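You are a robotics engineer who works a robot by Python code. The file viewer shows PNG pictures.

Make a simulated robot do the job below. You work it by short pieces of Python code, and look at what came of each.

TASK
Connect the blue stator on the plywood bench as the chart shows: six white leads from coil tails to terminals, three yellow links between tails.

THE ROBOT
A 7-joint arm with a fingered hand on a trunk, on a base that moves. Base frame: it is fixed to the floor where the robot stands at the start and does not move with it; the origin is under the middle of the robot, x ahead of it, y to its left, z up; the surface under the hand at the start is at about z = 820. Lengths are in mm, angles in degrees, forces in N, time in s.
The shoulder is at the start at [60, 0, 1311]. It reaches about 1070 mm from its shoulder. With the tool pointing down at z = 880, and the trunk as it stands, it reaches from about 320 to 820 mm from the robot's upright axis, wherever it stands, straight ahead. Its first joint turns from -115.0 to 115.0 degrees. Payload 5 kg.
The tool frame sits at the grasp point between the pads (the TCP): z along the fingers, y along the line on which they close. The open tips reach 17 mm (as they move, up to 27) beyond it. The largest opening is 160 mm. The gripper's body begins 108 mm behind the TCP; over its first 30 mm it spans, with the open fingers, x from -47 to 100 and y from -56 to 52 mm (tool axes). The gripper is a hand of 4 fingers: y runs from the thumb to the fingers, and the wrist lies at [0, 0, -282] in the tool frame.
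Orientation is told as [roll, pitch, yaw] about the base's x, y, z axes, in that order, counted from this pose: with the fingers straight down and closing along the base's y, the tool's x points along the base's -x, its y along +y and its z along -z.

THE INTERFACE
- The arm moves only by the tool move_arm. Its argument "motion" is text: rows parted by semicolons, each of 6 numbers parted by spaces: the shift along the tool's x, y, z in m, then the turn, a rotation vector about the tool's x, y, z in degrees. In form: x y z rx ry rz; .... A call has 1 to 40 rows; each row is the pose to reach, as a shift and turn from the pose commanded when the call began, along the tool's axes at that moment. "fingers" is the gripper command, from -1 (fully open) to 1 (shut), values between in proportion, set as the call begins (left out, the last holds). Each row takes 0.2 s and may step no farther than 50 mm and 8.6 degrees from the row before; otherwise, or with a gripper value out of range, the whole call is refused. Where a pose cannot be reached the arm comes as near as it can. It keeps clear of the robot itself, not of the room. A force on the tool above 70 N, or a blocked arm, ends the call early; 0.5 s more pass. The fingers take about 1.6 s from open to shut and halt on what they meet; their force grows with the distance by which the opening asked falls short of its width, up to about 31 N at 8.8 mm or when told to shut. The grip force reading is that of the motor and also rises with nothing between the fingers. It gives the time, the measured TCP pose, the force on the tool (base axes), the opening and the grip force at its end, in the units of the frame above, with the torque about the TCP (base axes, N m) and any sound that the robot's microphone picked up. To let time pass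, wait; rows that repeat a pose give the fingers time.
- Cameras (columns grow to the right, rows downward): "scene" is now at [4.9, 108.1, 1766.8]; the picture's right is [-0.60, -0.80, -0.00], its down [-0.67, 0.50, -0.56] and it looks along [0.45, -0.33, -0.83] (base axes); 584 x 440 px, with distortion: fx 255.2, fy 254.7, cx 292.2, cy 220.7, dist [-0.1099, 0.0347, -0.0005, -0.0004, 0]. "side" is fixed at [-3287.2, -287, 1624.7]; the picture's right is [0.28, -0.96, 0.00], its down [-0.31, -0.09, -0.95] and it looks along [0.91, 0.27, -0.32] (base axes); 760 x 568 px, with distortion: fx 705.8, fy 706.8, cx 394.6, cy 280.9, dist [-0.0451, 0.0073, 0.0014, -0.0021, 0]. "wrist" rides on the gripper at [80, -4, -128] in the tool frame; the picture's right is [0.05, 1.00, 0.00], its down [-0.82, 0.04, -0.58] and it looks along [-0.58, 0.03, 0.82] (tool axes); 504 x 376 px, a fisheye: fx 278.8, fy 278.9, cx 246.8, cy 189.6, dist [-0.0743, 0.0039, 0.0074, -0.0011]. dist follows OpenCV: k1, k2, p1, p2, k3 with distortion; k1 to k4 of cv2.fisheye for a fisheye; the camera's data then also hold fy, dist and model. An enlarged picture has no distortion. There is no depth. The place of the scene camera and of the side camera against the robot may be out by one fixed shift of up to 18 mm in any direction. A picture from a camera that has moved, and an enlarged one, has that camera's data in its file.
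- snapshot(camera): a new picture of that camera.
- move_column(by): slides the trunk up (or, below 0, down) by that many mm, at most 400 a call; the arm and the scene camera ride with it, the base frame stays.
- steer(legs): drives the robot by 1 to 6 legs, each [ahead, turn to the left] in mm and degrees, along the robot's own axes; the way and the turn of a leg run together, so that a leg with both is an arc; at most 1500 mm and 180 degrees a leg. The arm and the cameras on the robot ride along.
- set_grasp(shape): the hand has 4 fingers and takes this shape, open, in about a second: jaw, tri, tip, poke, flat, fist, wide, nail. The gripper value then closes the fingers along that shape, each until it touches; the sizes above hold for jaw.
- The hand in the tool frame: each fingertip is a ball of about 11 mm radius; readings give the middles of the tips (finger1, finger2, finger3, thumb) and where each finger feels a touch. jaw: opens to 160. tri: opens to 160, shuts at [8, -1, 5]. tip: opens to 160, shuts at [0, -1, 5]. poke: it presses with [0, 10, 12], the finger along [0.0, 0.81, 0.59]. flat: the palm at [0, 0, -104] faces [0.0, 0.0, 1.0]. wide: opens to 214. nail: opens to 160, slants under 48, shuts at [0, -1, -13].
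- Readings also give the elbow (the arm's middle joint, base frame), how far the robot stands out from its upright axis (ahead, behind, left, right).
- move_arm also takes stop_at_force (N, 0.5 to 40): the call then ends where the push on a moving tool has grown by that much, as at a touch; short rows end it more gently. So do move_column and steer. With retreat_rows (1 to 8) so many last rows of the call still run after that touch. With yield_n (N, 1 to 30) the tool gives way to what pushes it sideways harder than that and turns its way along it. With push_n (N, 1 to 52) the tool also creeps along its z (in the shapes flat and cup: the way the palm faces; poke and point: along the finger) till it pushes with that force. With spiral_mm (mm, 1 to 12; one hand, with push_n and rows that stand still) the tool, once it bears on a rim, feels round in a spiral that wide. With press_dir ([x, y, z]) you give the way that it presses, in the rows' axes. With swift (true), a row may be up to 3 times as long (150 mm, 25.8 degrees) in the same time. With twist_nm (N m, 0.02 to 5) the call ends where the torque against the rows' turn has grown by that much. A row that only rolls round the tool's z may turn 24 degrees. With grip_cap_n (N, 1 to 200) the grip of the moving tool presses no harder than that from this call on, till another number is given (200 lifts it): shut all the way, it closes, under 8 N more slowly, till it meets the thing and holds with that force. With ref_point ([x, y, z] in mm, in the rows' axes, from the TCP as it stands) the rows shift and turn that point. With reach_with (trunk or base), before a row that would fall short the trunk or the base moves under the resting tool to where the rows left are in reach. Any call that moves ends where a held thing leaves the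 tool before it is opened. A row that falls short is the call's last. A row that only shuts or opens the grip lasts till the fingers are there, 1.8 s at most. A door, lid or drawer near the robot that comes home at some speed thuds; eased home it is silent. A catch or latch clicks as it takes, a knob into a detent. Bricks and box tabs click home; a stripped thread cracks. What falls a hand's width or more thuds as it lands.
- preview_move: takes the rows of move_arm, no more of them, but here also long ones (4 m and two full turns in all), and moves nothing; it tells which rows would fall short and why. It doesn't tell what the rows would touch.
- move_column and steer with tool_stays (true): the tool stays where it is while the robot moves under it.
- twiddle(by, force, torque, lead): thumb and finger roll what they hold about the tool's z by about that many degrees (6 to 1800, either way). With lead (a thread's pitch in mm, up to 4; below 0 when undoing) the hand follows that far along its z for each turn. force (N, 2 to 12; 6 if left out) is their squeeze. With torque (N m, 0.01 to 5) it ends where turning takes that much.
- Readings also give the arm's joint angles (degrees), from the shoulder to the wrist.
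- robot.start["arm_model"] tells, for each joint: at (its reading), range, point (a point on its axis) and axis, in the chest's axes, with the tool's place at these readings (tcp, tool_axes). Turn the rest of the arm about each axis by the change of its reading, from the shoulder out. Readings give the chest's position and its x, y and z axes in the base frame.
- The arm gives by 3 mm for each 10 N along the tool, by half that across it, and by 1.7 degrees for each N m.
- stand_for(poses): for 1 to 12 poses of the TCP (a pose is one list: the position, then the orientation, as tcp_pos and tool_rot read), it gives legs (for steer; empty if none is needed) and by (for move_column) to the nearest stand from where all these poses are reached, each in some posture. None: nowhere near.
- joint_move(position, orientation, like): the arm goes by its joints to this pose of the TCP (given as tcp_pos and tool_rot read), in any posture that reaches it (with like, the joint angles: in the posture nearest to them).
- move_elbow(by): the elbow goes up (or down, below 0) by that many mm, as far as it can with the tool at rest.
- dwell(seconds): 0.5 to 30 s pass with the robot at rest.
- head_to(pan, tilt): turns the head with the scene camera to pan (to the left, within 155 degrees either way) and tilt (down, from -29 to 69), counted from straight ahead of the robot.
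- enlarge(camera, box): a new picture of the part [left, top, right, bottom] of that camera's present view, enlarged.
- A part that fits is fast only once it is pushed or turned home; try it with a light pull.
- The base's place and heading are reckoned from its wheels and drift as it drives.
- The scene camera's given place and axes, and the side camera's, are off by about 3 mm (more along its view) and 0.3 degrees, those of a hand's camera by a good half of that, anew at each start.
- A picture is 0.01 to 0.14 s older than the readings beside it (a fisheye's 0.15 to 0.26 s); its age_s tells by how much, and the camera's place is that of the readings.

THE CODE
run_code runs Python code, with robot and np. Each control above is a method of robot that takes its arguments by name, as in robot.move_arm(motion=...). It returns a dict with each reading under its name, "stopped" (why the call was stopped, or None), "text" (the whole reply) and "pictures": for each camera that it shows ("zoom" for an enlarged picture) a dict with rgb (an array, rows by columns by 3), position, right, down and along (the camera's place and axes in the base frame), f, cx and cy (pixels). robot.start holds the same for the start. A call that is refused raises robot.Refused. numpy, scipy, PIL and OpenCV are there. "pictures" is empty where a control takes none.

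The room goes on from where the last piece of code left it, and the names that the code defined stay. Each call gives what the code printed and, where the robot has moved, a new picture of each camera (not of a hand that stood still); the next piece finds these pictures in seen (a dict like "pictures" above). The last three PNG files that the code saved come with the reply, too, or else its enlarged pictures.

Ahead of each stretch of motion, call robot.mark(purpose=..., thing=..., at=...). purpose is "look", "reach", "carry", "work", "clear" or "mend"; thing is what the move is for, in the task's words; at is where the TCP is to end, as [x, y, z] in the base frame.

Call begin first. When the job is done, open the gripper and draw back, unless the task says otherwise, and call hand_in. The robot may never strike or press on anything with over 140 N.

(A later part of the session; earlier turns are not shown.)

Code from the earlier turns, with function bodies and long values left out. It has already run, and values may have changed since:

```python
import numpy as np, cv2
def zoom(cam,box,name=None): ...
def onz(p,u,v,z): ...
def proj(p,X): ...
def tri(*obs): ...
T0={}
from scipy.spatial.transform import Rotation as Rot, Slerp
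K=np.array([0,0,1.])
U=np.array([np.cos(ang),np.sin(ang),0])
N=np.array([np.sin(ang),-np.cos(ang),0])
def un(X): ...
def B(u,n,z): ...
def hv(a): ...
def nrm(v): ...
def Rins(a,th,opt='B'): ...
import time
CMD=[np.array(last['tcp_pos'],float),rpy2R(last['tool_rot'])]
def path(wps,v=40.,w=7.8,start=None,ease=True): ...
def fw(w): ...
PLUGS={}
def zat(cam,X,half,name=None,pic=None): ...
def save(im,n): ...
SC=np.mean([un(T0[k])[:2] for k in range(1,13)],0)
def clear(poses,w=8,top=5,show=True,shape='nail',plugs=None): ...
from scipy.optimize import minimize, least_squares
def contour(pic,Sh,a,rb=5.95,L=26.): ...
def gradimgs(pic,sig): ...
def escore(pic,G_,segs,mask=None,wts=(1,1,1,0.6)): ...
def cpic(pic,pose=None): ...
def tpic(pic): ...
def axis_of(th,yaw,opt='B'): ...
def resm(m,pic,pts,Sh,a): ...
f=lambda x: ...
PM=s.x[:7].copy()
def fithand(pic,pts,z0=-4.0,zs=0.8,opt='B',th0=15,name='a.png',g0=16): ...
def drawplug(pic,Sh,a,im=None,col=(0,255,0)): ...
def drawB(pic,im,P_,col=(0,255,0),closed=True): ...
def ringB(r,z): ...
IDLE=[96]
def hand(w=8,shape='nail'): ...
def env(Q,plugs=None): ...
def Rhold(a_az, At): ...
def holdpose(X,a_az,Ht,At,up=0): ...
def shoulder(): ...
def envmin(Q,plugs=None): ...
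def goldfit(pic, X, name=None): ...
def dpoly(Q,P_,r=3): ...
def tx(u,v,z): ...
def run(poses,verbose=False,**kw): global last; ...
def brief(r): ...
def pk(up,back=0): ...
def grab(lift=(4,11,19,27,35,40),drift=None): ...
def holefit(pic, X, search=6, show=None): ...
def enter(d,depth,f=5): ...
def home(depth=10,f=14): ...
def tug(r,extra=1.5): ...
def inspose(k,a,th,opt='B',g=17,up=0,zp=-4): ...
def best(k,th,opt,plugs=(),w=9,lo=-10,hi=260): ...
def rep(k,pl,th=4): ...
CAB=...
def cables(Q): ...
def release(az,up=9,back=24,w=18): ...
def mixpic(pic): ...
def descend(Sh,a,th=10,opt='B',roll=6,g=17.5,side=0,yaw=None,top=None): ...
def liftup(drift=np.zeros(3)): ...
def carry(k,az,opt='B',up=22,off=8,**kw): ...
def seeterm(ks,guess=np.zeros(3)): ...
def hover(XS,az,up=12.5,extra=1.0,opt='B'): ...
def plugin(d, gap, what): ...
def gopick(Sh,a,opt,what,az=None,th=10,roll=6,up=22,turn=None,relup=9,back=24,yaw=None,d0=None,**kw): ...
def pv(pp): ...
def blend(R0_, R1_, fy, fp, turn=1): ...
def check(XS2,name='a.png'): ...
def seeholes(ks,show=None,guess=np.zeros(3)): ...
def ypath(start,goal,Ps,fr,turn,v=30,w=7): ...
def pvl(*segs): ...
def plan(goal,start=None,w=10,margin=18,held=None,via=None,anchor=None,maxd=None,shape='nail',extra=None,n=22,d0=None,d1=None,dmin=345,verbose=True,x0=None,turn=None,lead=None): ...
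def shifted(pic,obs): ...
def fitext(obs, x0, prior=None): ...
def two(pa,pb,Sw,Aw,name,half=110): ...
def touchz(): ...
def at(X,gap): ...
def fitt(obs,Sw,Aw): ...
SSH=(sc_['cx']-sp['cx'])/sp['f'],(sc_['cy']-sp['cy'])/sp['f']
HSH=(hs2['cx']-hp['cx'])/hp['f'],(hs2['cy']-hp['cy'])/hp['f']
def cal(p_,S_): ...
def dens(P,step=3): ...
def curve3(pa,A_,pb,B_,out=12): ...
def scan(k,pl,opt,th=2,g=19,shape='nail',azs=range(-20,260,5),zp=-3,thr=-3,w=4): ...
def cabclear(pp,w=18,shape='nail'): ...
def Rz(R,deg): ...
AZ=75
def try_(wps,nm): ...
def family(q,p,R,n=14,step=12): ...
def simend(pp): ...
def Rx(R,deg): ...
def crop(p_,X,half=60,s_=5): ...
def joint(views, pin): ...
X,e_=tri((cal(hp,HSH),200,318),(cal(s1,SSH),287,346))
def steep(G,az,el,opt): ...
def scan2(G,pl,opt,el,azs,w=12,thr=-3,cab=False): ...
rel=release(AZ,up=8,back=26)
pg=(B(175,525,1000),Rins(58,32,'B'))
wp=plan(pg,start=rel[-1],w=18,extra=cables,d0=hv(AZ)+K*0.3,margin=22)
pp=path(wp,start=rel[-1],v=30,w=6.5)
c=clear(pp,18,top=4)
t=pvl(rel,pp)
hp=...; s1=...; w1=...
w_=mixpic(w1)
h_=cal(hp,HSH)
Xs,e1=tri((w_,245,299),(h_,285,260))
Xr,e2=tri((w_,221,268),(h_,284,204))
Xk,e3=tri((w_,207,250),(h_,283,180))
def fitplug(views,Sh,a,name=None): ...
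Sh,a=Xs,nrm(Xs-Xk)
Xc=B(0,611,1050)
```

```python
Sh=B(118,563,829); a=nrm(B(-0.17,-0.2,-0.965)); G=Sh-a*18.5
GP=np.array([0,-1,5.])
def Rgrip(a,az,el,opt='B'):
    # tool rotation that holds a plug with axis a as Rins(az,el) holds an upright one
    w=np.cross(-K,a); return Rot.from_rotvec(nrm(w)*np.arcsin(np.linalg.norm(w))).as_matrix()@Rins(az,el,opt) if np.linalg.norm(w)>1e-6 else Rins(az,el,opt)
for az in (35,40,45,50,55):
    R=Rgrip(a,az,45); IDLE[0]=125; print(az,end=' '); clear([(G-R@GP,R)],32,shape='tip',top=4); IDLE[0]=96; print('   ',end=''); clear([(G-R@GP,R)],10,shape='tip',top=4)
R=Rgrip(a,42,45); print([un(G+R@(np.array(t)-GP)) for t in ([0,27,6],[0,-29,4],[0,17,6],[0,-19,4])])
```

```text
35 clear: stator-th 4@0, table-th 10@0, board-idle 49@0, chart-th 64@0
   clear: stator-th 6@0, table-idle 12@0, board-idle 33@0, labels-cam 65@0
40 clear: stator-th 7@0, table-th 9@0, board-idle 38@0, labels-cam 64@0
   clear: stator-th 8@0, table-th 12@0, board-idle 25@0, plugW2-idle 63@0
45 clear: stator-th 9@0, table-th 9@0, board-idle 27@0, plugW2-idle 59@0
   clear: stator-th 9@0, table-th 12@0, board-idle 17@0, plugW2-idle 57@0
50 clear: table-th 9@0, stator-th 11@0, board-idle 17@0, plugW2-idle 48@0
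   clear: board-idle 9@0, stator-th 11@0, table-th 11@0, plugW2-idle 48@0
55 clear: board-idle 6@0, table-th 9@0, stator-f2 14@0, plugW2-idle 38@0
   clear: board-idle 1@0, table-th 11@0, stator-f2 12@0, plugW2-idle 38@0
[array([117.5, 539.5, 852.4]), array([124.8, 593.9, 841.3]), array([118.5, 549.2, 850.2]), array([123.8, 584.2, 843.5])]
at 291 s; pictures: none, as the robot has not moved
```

```python
robot.mark(purpose='reach',thing='free plug of the yellow link in tail 2',at=[float(x) for x in G])
r=robot.set_grasp(shape='tip'); print(r['fingertips'])
IDLE[0]=135
R=Rgrip(a,45,45); pg=(G-R@GP-R[:,2]*30,R)
wp=plan(pg,w=60,shape='tip',extra=cables,d1=R[:,2],margin=22); pp=path(wp,v=24,w=5); c=clear(pp,60,shape='tip',top=4); t=pvl(pp,[(G-R@GP,R)]); print(len(pp),t); print(cabclear(pp,60,'tip'))
if c>8 and 'every row' in t:
    r=run(pp,fingers=fw(34)); time.sleep(0.4); print(r['fingertips'])
    w1=zat('wrist',G,45,'a.png'); hp=zat('scene',G,18,'b.png')
```

```text
[[30.2, 124.2, -14.8], [0.0, 87.2, 6.9], [-29.9, 125.4, -14.8], [0.0, -89.2, 5.0]]
cost 2.0 mid [[173.0, 539.0, 961.0], [169.0, 552.0, 923.0], [163.0, 562.0, 889.0]]
clear: table-th 24@7, stator-th 34@7, board-idle 52@7, chart-th 61@7
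8 every row is in reach
54f2 55f2 53f2 47f2 41f2 34f2 27f2 24f2
t 294.4 un [151.3 568.9 870.2] err [2.  2.8 2.5] rot [ 0.1 -0.2 -0.1] F [0.1, -1.0, -0.2] w 50.4 g 0.0 elbow [ 268.  358. 1350.] q [  20.   89.   -6.   60.  -63.   85. -161.] 
[[30.2, 124.2, -14.8], [-0.5, 29.6, 7.0], [-29.9, 125.4, -14.8], [0.4, -44.3, 3.4]]
at 295 s; pictures: scene, wrist, side, a.png, b.png
```

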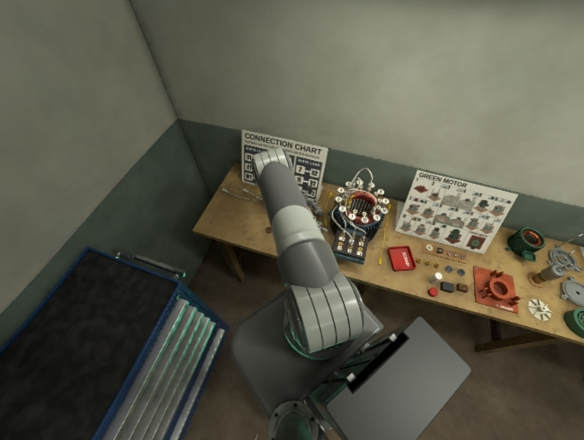

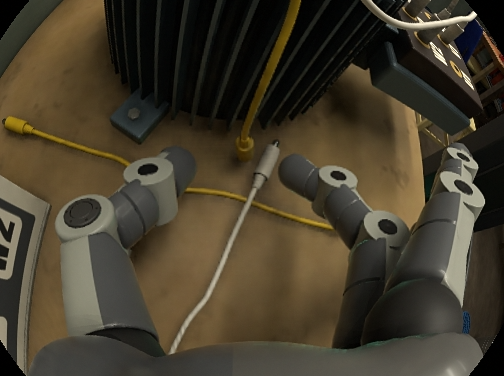

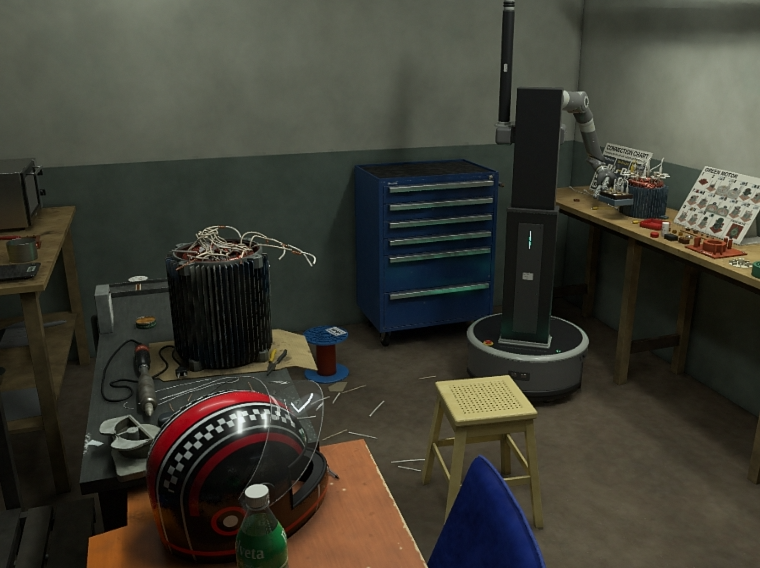

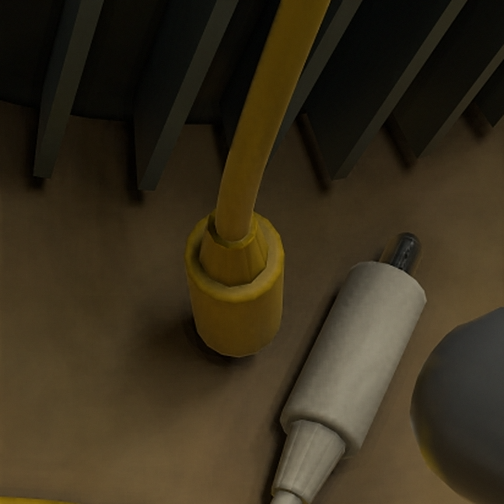

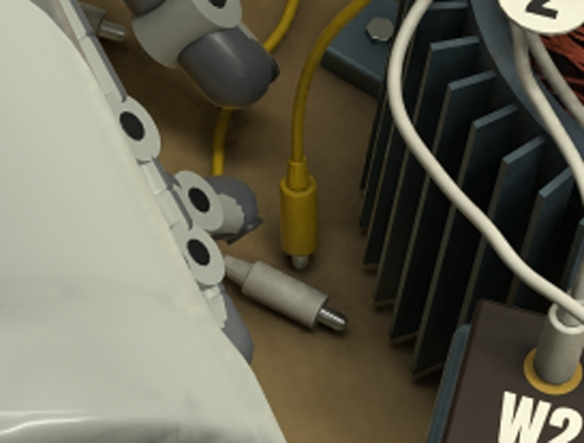

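```python
w2=cpic(w1); h2=cal(hp,HSH); print('pic minus CMD',un(w1['position']-w2['position']))
pts=dict(front=[(197,328),(213,349),(238,357),(262,349),(279,322)],rear=[(186,262),(284,260),(205,216),(266,220),(235,303),(198,291),(274,290)],cone=[(209,226),(256,228),(233,248)])
def fitfree(pic,pts,Sh,a,prior):
    e1_=nrm(np.cross(a,U+N*0.3)); e2_=np.cross(a,e1_); mod=lambda x:(Sh+x[:3],nrm(a+(e1_*x[3]+e2_*x[4])/25))
    s=least_squares(lambda x:list(np.array(resm(PM,pic,pts,*mod(x)))/1.5)+list(prior(*mod(x))),np.zeros(5)); S_,a_=mod(s.x); print('shoulder',un(S_),'axis',un(a_*100),'rms %.1f'%np.sqrt(np.mean(s.fun**2))); return S_,a_
Sh2,a2=fitfree(w2,pts,Sh,a,lambda S_,a_:[((S_+9.5*a_)[2]-819.5)/1.0])
save(drawplug(w2,Sh2,a2),'a.png')
G=Sh2-a2*18.5; R=Rgrip(a2,45,45); pg=(G-R@GP,R); print(un(pg[0]-CMD[0]),Rot.from_matrix(R@CMD[1].T).as_rotvec(degrees=True))
def st(P,az,el): return steep(B(*P),az,el,'B')
for nm_,azs in (('B205',(50,100,165,200)),('B185',(50,95,155,185))):
    wps=[(pg[0]+K*30+hv(50)*4,R),st((135,570,1000),azs[0]-5,45),st((120,585,1125),azs[0]+10,47),st((45,610,1160),azs[1],50),st((-35,640,1145),azs[2],47),st((-64,664,1080),azs[3],45)]
    pp=path(wps,start=pg,v=30,w=7); print(nm_,len(pp),pvl([pg],pp,[steep(T0[8]+K*14,azs[3],45,'B')]),simend([pg]+pp))
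```

```text
pic minus CMD [1.  2.1 2.7]
shoulder [117.1 562.6 827.7] axis [-21.2 -23.3 -94.9] rms 0.9
[-24.3   0.  -19.4] [0.2 3.2 0.1]
B205 31 every row is in reach [[-66.0, 63.0, -145.0], [-91.0, 32.0, -145.0], [-204.0, -77.0, -147.0]]
B185 29 every row is in reach [[-66.0, 63.0, -145.0], [-90.0, 31.0, -146.0], [-215.0, -58.0, -137.0]]
at 295 s; pictures: scene, wrist, side, a.png
```

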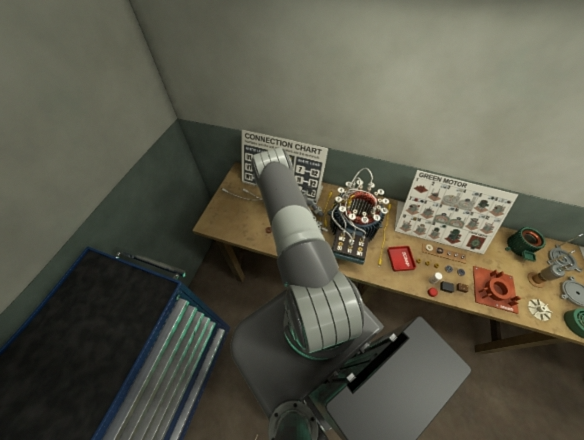

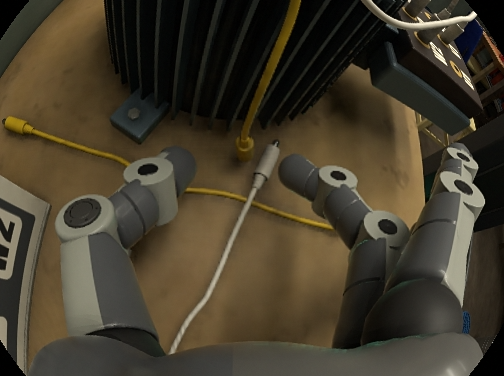

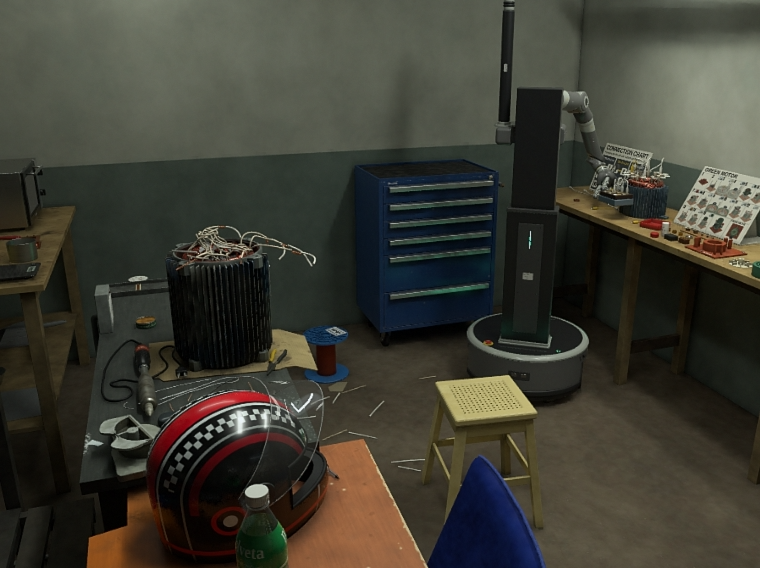

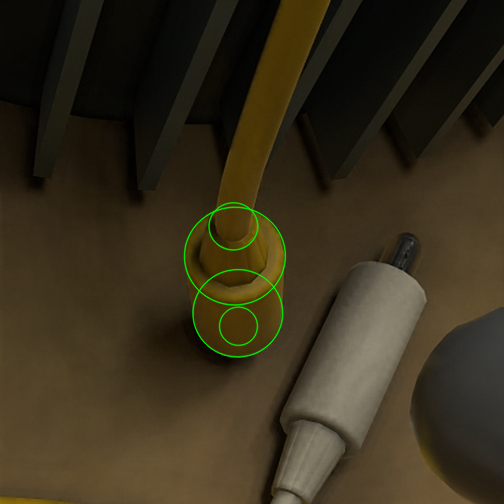

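```python
G=Sh2-a2*18.5+(w1['position']-w2['position'])*0.4; pg=(G-R@GP,R)
pp=path([pg],v=8,w=2); clear(pp,34,shape='tip',top=3)
r=run(pp+[pg]); time.sleep(0.4); print(r['fingertips'])
w1=zoom('wrist',[195,115,305,225]); tp=tpic(w1); im=np.clip((w1['rgb']/255.)**0.7*255,0,255).astype(np.uint8)
At=R.T@a2; Ht=GP+18.5*At; im=drawplug(tp,Ht,At,im)
for t_ in (r['fingertips'][1],r['fingertips'][3]): q=proj(tp,t_)[0]; cv2.circle(im,(int(q[0]),int(q[1])),3,(0,255,255),-1)
save(im,'a.png')
```

```text
clear: table-th 7@5, stator-th 9@5, board-idle 30@5
t 296.2 un [125.  568.3 849.4] err [-0.4  1.4  0.1] rot [-0.  -0.1 -0.2] F [0.6, -0.9, 0.1] w 34.5 g 0.1 elbow [ 257.  355. 1319.] q [  21.   93.   -7.   55.  -64.   88. -165.] 
[[30.3, 121.7, -12.9], [0.3, 27.4, 5.5], [-30.1, 121.9, -11.3], [-0.3, -30.3, 4.0]]
at 296 s; pictures: scene, wrist, side, a.png
```

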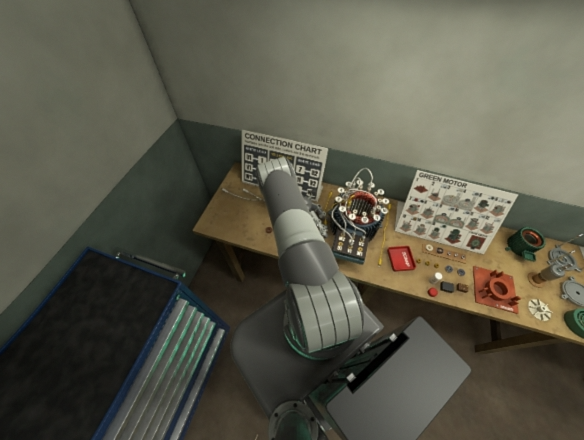

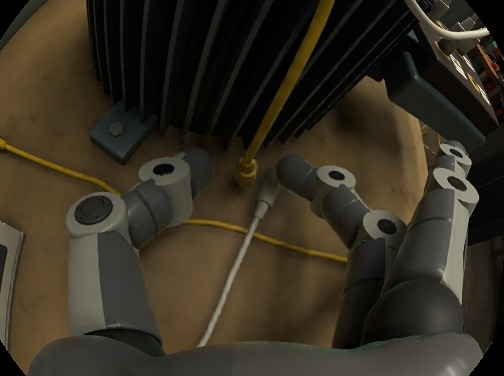

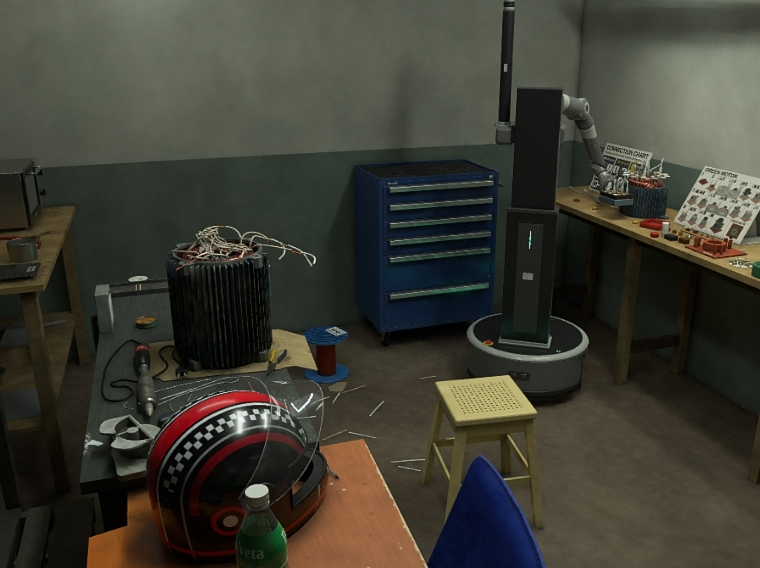

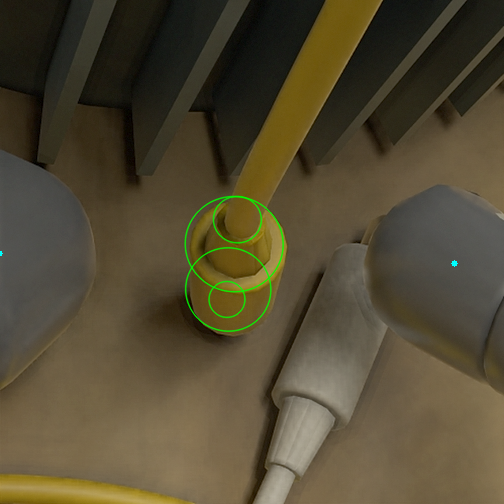

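```python
r=run([tuple(CMD)]*3,fingers=1,grip_cap_n=12); time.sleep(0.3); print(r['fingertips'])
w1=zoom('wrist',[210,135,284,209]); save(np.clip((w1['rgb']/255.)**0.7*255,0,255).astype(np.uint8),'a.png'); hp=zat('scene',G,18,'b.png')
```

```text
t 298.5 un [125.2 568.5 849.5] err [-0.2  1.5  0.2] rot [-0.1 -0.1 -0.1] F [0.3, -0.4, -1.0] w 8.2 g 12.0 elbow [ 257.  355. 1319.] q [  21.   93.   -7.   55.  -64.   88. -164.] 
    ['mean force: [-0.16, 0.2, 0.01]', 'touch: [-, [-0.7, 6.8, 4.7], -, [-0.8, -5.0, 3.9]]']
[[30.5, 104.2, 1.2], [-0.2, 15.3, 5.8], [-29.7, 103.9, -0.5], [0.1, -15.0, 3.8]]
at 299 s; pictures: scene, wrist, side, a.png, b.png
```

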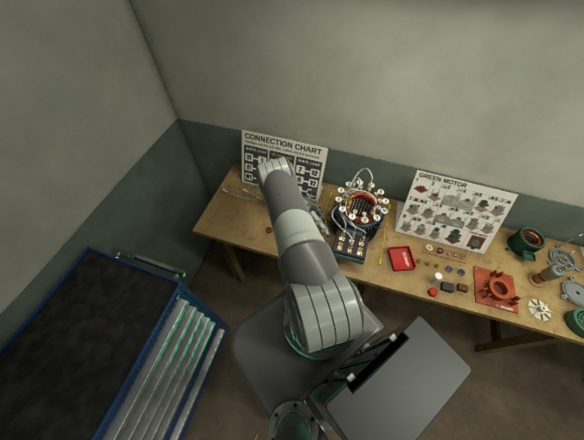

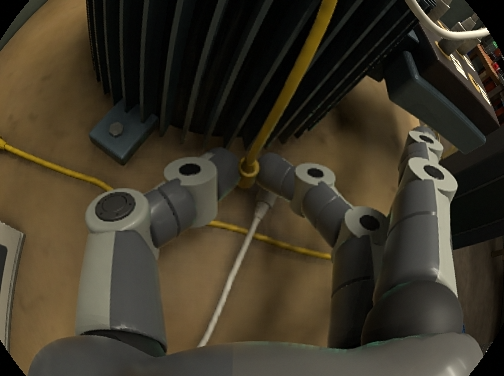

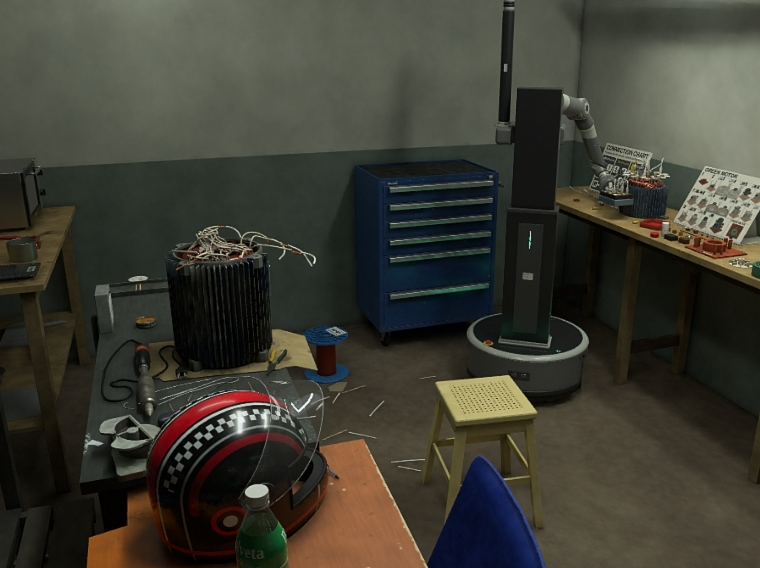

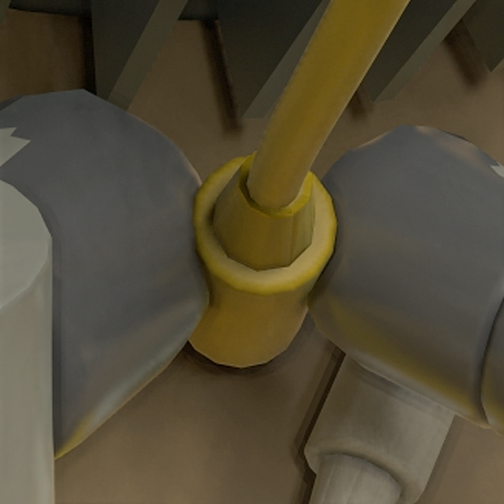

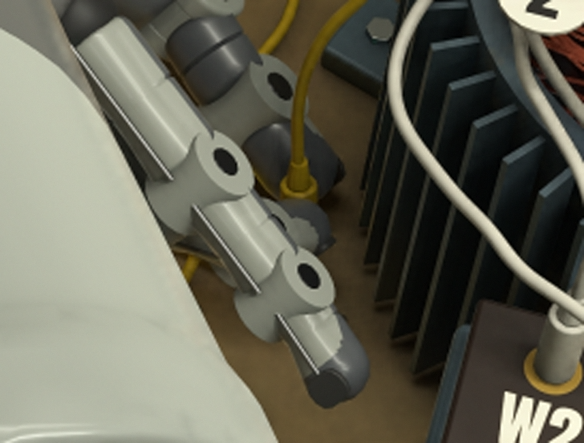

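```python
CAB.pop('Y2',None); IDLE[0]=100; AZ=205
p0,Rc=CMD[0].copy(),CMD[1]
Gh=T0[8]-hv(AZ)*9+K*(18.5+25)
wps=[(p0+B(5,0,22),Rc),st((175,568,940),45,45),st((190,578,1045),52,45),st((135,595,1135),68,47),st((45,618,1160),112,49),st((-25,645,1148),175,46),st(tuple(un(Gh+K*28)),202,45),steep(Gh,AZ,45,'B')]
pp=path(wps,v=26,w=6.8); c=clear(pp,8,shape='tip'); t=pvl(pp,[steep(T0[8]+K*13,AZ,45,'B')]); print(len(pp),t); print(cabclear(pp,8,'tip'))
print([int(cables(np.array([un(p_+R_@(Ht+9*At))]))[0]) for p_,R_ in pp]); print([int(np.linalg.norm(p_-T0[2]-K*37)) for p_,R_ in pp]); print(simend(pp))
```

```text
clear: stator-th 11@0, plug7-f2 12@34, table-th 22@0, board-idle 22@0, tails-f2 33@34
35 would fall short: row 25, 26, 27, 28, 29, 30, 31, 32, 33, 34, 35, 36 (row 25: joint 1, 5 at its end (1 is at the shoulder); short by 5.0 mm and 4.0 de
53id 43id 42id 46id 48id 48id 56id 70id 82f2 92f2 90f2 80f2 72f2 62f2 55f2 51f2 50f2 50f2 46id 44id 48id 49f2 48f2 48f2 47th 45th 44th 44th 44th 42th 37f2 27f2 18f2 12f2 11f2
[157, 136, 122, 113, 103, 91, 84, 84, 88, 92, 95, 91, 77, 67, 58, 50, 44, 42, 40, 40, 40, 39, 36, 34, 33, 33, 33, 35, 37, 39, 35, 27, 25, 26, 30]
[217, 199, 189, 184, 175, 164, 156, 151, 148, 143, 136, 130, 125, 120, 116, 113, 112, 112, 114, 116, 118, 120, 123, 126, 129, 132, 135, 139, 142, 146, 148, 149, 146, 142, 142]
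[[-65.0, 69.0, -147.0], [-82.0, 42.0, -148.0], [-205.0, -82.0, -149.0]]
at 299 s; pictures: scene, wrist, side
```

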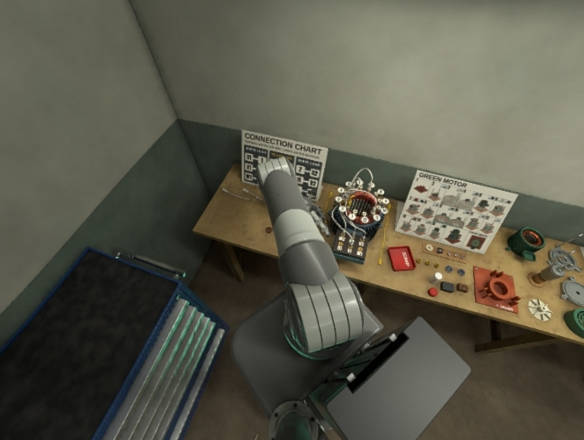

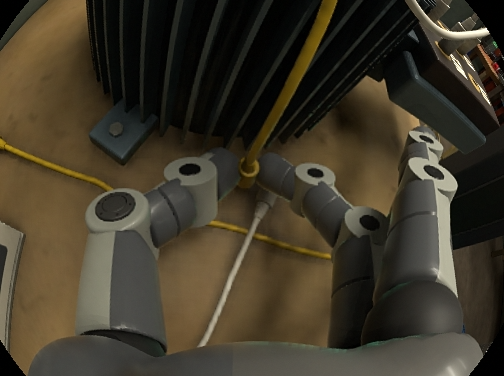

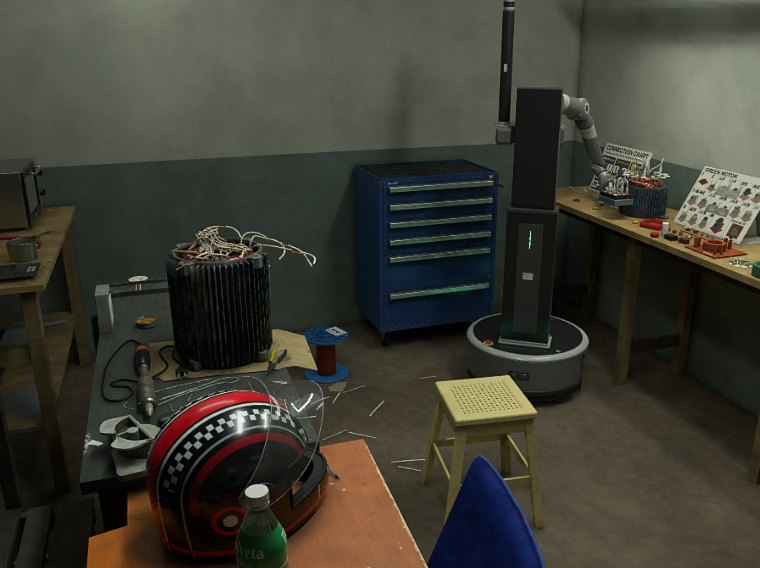

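```python
fin=[steep(T0[8]+K*13,AZ,45,'B')]; V={}
for uo in (165,185):
  for elm in (42,50,58):
    for azm in (100,120):
        wps=[(p0+B(5,0,22),Rc),st((uo-12,568,940),45,45),st((uo,578,1045),52,45),st((125,595,1132),66,(45+elm)/2),st((45,618,1152),azm,elm),st((-25,645,1142),170,(45+elm)/2),st(tuple(un(Gh+K*28)),202,45),steep(Gh,AZ,45,'B')]
        pq=path(wps,v=26,w=6.8); t=pvl(pq,fin); print(uo,elm,azm,len(pq),t[:110]); V[uo,elm,azm]=pq
```

```text
165 42 100 35 would fall short: row 23, 24, 25, 26, 27, 28, 29, 30, 31, 32, 33, 34, 35, 36 (row 23: joint 1, 5 at its end (1
165 42 120 35 would fall short: row 23, 24, 25, 26, 27, 28, 29, 30, 31, 32, 33, 34, 35, 36 (row 23: joint 1, 5 at its end (1
165 50 100 35 every row is in reach
165 50 120 35 would fall short: row 26, 27, 28, 29, 30, 31, 33, 34, 35, 36 (row 26: joint 1, 5 at its end (1 is at the shoul
165 58 100 35 would fall short: row 33, 34, 35, 36 (row 33: joint 1, 5, 7 at its end (1 is at the shoulder); short by 9.0 mm
165 58 120 35 every row is in reach
185 42 100 36 would fall short: row 24, 25, 26, 27, 28, 29, 30, 31, 32, 33, 34, 35, 36, 37 (row 24: joint 1, 5 at its end (1
185 42 120 36 would fall short: row 24, 25, 26, 27, 28, 29, 30, 31, 32, 33, 34, 35, 36, 37 (row 24: joint 1, 5 at its end (1
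185 50 100 36 every row is in reach
185 50 120 36 would fall short: row 27, 28, 29, 30, 31, 32, 34, 35, 36, 37 (row 27: joint 1, 5 at its end (1 is at the shoul
185 58 100 36 would fall short: row 34, 35, 36, 37 (row 34: joint 1, 5, 7 at its end (1 is at the shoulder); short by 9.0 mm
185 58 120 36 every row is in reach
at 299 s; pictures: scene, wrist, side
```

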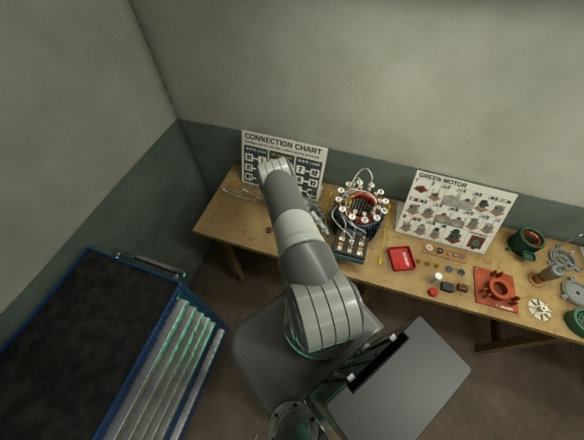

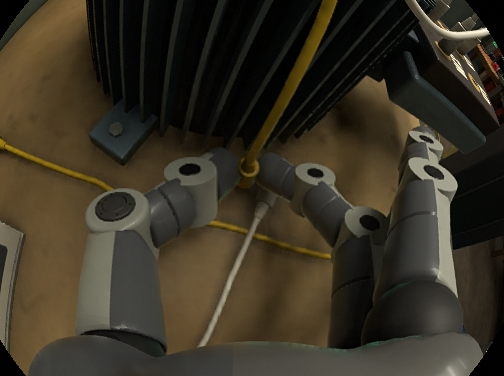

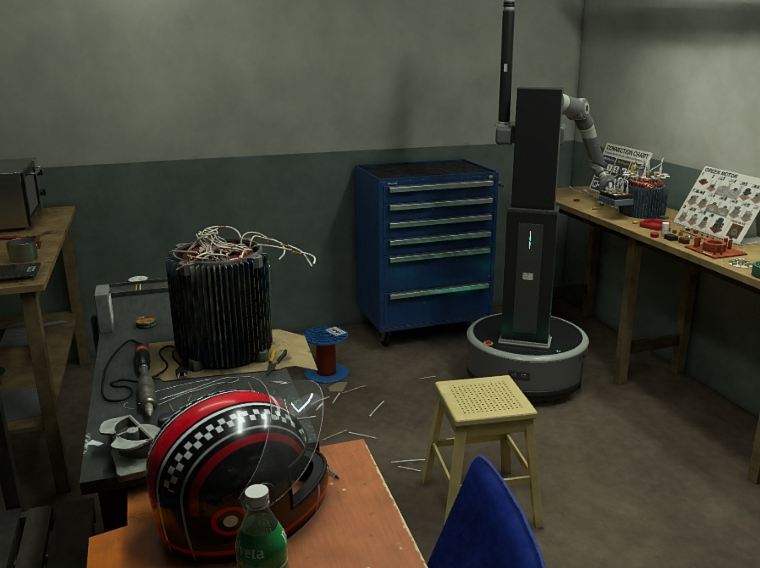

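```python
wps=[(p0+B(5,0,22),Rc),st((165,568,940),45,45),st((178,578,1045),52,45),st((135,593,1125),63,49)]
pp=path(wps,v=26,w=6.8); c=clear(pp,8,shape='tip'); t=pvl(pp); print(len(pp),t)
if 'every' in t:
    robot.mark(purpose='carry',thing='yellow link from tail 2 to tail 8',at=[float(x) for x in steep(T0[8]+K*18.5,AZ,45,'B')[0]])
    r=run(pp,fingers=1,grip_cap_n=20); time.sleep(0.4)
    w1=zoom('wrist',[210,135,284,209]); save(np.clip((w1['rgb']/255.)**0.8*255,0,255).astype(np.uint8),'a.png'); hp=zoom('scene',[300,150,400,235],'b.png'); s1=zoom('side',[600,125,680,195],'c.png')
```

```text
clear: stator-th 11@0, table-th 21@0, board-idle 22@0, plugW2-idle 52@1, labels-f2 60@7
14 every row is in reach
t 301.8 un [ 138.   592.2 1127.6] err [ 0.5  1.6 -1.2] rot [-0.1 -0.1 -0.2] F [-1.0, -0.3, -1.4] w 7.8 g 20.4 elbow [ 198.  278. 1645.] q [  23.   41.   -5.  105.  -70.   58. -152.] 
    ['touch: [-, [-0.4, 6.9, 5.5], -, [-0.1, -4.9, 3.9]]']
at 303 s; pictures: scene, wrist, side, a.png, b.png, c.png
```

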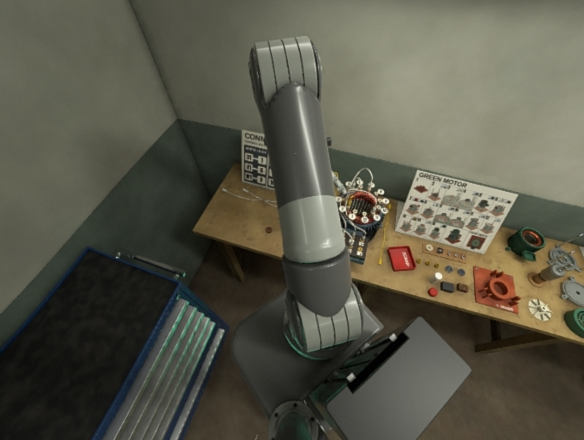

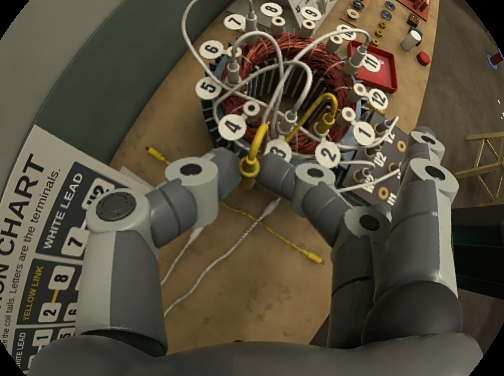

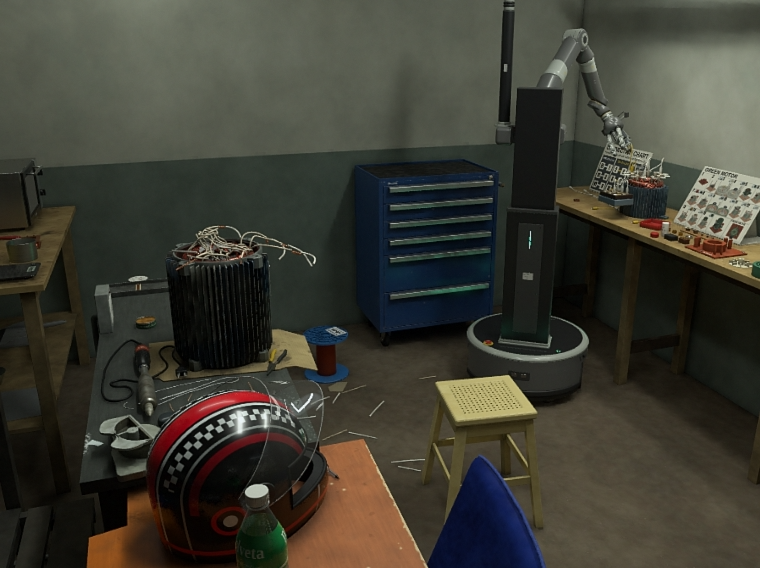

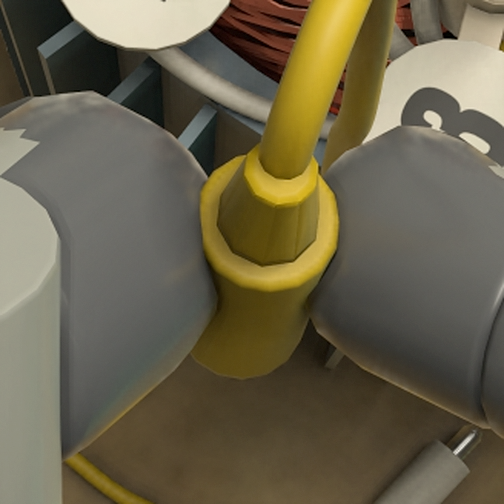

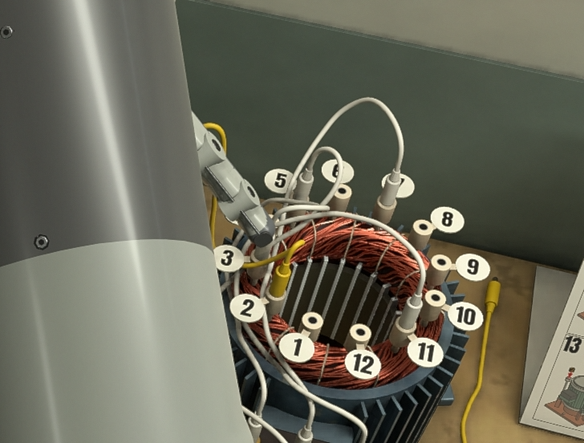

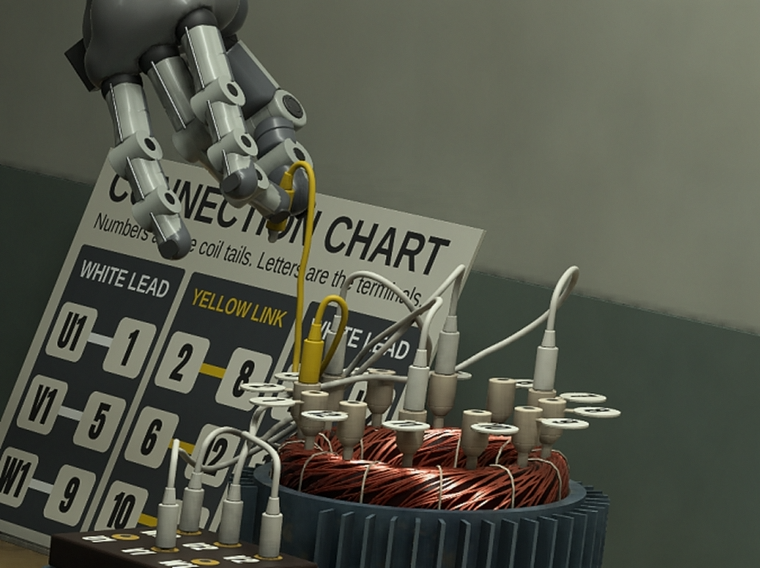

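```python
w2=zoom('wrist',[240,85,345,190],'a.png'); hp=zoom('scene',[330,183,362,207],'b.png'); s1=zoom('side',[618,155,648,180],'c.png')
```

```text
at 306 s; pictures: a.png, b.png, c.png
```

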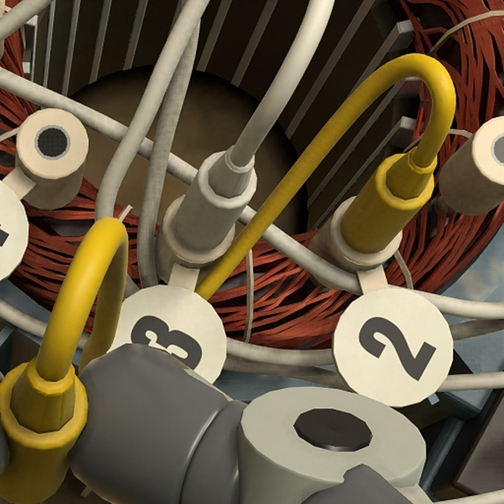

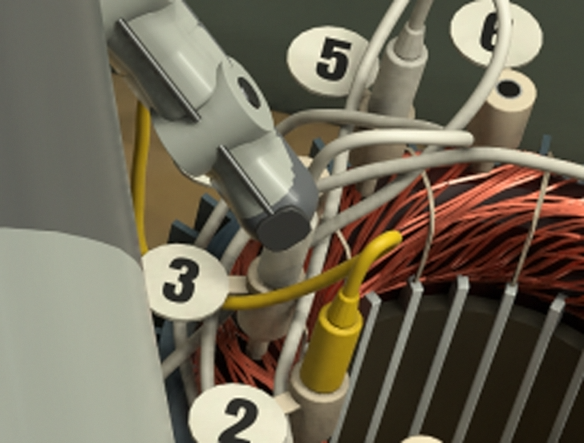

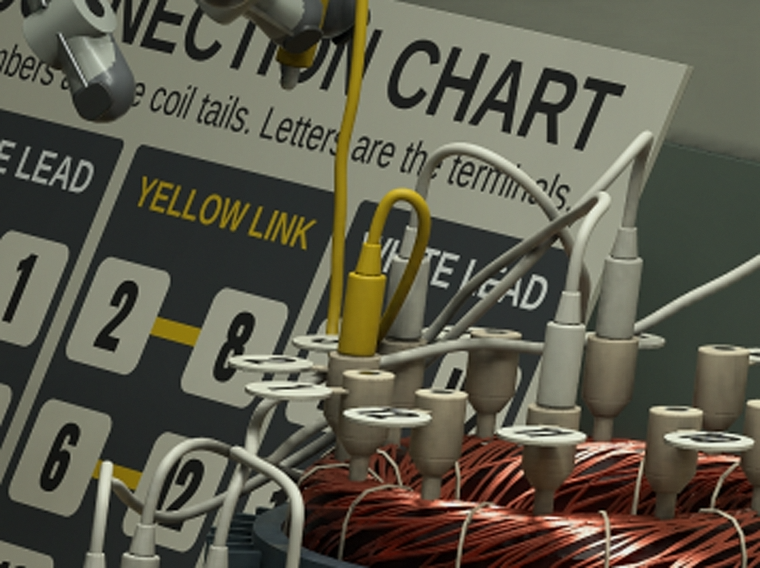

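```python
V={}
s1_=path([st((126,548,1135),60,50),st((92,535,1175),64,52),st((62,555,1195),72,54)],v=20,w=6)
print(len(s1_),pv(s1_))
for elm in (50,55,60,66):
    for azm in (105,120):
        wps=[st((22,612,1180),azm,elm),st((-28,647,1148),172,(45+elm)/2),st(tuple(un(Gh+K*28)),202,45),steep(Gh,AZ,45,'B')]
        pq=path(wps,start=s1_[-1],v=26,w=6.8); t=pvl(s1_,pq,fin); print(elm,azm,len(pq),t[:110]); V[elm,azm]=pq
```

```text
9 every row is in reach
50 105 22 every row is in reach
50 120 22 every row is in reach
55 105 22 would fall short: row 29, 30, 31, 32 (row 29: joint 1, 5, 7 at its end (1 is at the shoulder); short by 10.0 m
55 120 22 every row is in reach
60 105 22 would fall short: row 13, 14, 15, 16, 17, 18, 29, 30, 31, 32 (row 13: joint 7 at its end (1 is at the shoulder
60 120 22 would fall short: row 14, 15, 16, 17, 18, 29, 30, 31, 32 (row 14: joint 7 at its end (1 is at the shoulder); s
66 105 23 would fall short: row 12, 13, 14, 15, 16, 17, 18, 19, 20, 21, 22, 23, 30, 31, 32, 33 (row 12: joint 7 at its e
66 120 23 would fall short: row 13, 14, 15, 16, 17, 18, 19, 20, 21, 22, 23, 30, 31, 32, 33 (row 13: joint 7 at its end (
at 310 s; pictures: scene, wrist, side
```

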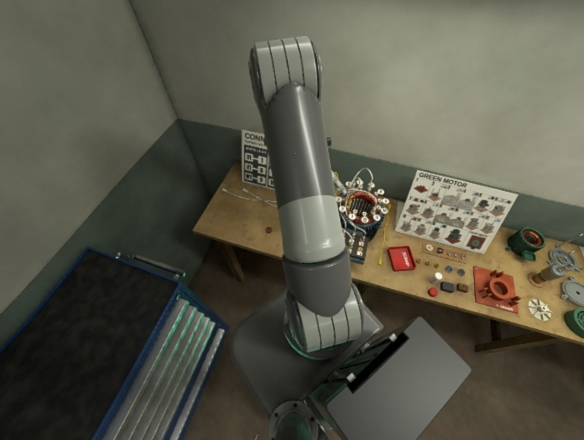

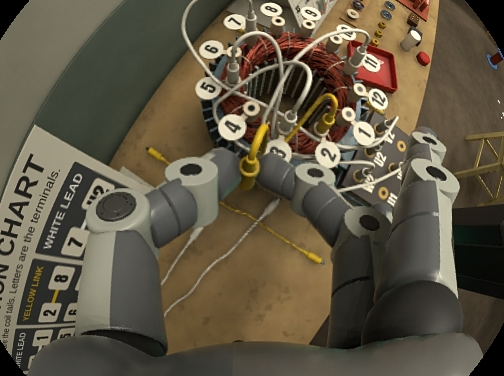

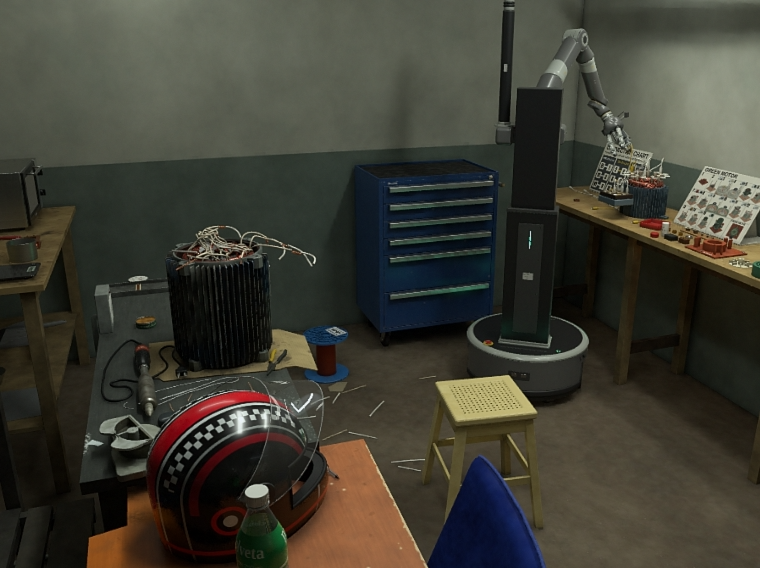

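```python
s1_=path([st((124,548,1130),60,49),st((100,522,1146),60,50)],v=18,w=6); print(pv(s1_)); clear(s1_,8,shape='tip',top=3); print(cabclear(s1_,8,'tip'))
r=run(s1_); time.sleep(0.5)
w2=zat('wrist',T0[2]+B(25,15,10),70,'a.png'); s1=zoom('side',[605,135,665,185],'c.png')
```

```text
every row is in reach
clear: plug3-f2 76@0, plug2-f2 86@2, labels-idle 93@0
66f2 69f2 73f2 75th 75th 77th 77th
t 314.7 un [ 103.6  522.8 1151.1] err [1.1 3.1 1.3] rot [-0.1  0.   0. ] F [2.4, -0.5, -1.4] w 7.4 g 20.3 elbow [ 175.  235. 1686.] q [  22.   32.   -5.  118.  -70.   56. -147.] 
    ['touch: [-, [0.4, 7.6, 5.7], -, [0.7, -5.5, 5.3]]']
at 316 s; pictures: scene, wrist, side, a.png, c.png
```

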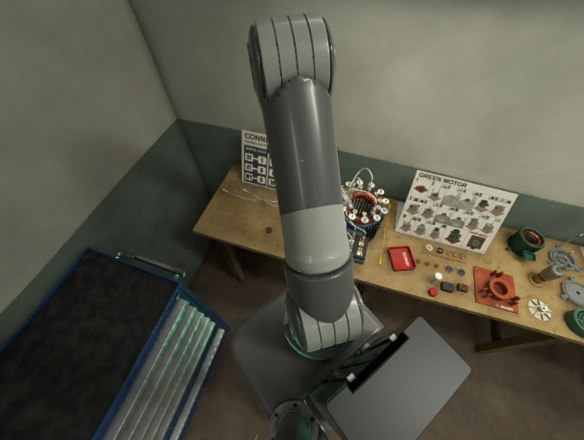

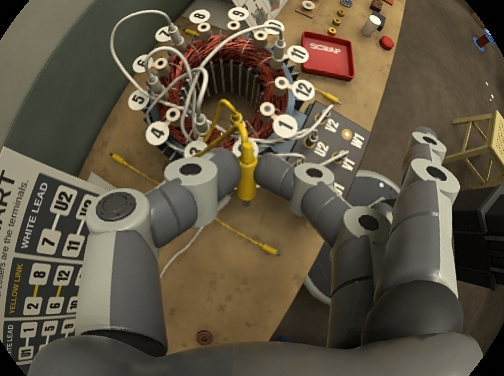

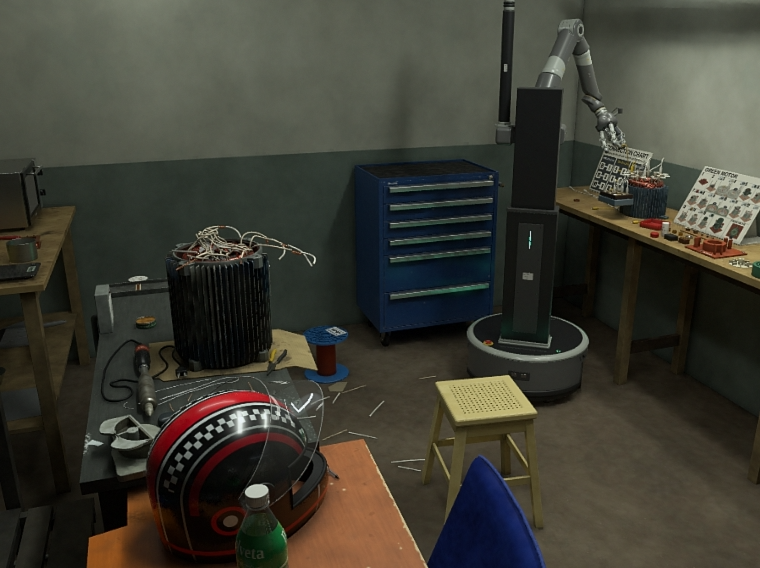

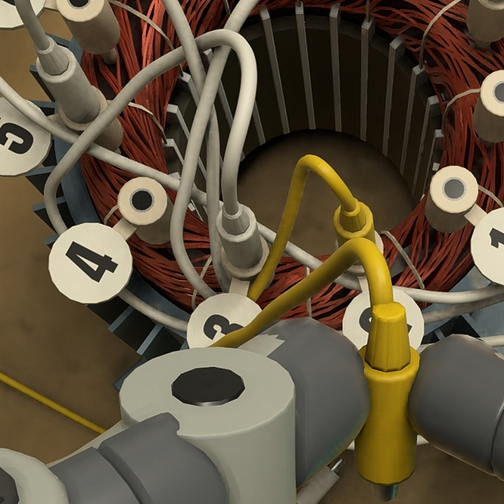

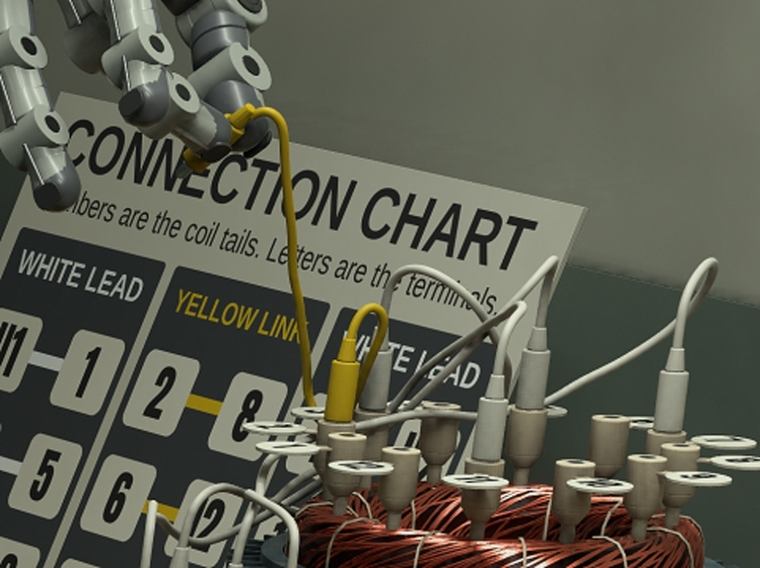

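```python
s1_=path([st((112,495,1100),60,46),st((122,462,1062),60,42)],v=18,w=6); print(pv(s1_)); clear(s1_,8,shape='tip',top=3); print(cabclear(s1_,8,'tip'))
robot.mark(purpose='mend',thing='yellow cable caught under tag 3',at=[float(x) for x in s1_[-1][0]])
r=run(s1_); time.sleep(0.5)
w2=zoom('wrist',[120,20,330,230],'a.png'); s1=zoom('side',[600,140,660,190],'c.png'); hp=zoom('scene',[315,180,375,230],'b.png')
```

```text
every row is in reach
clear: labels-th 73@5, plug2-th 81@2, plug3-th 89@2
76th 77th 80th 85th 85th 80th 76th 74th
t 318.6 un [ 125.9  461.  1066.9] err [1.  1.5 1.6] rot [-0.  0. -0.] F [-1.2, -0.6, 0.9] w 7.4 g 19.7 elbow [ 253.  251. 1626.] q [  11.   45.   -6.  122.  -77.   57. -124.] 
    ['touch: [-, [-0.3, 7.5, 6.3], -, [0.0, -5.1, 5.4]]']
at 319 s; pictures: scene, wrist, side, a.png, c.png, b.png
```

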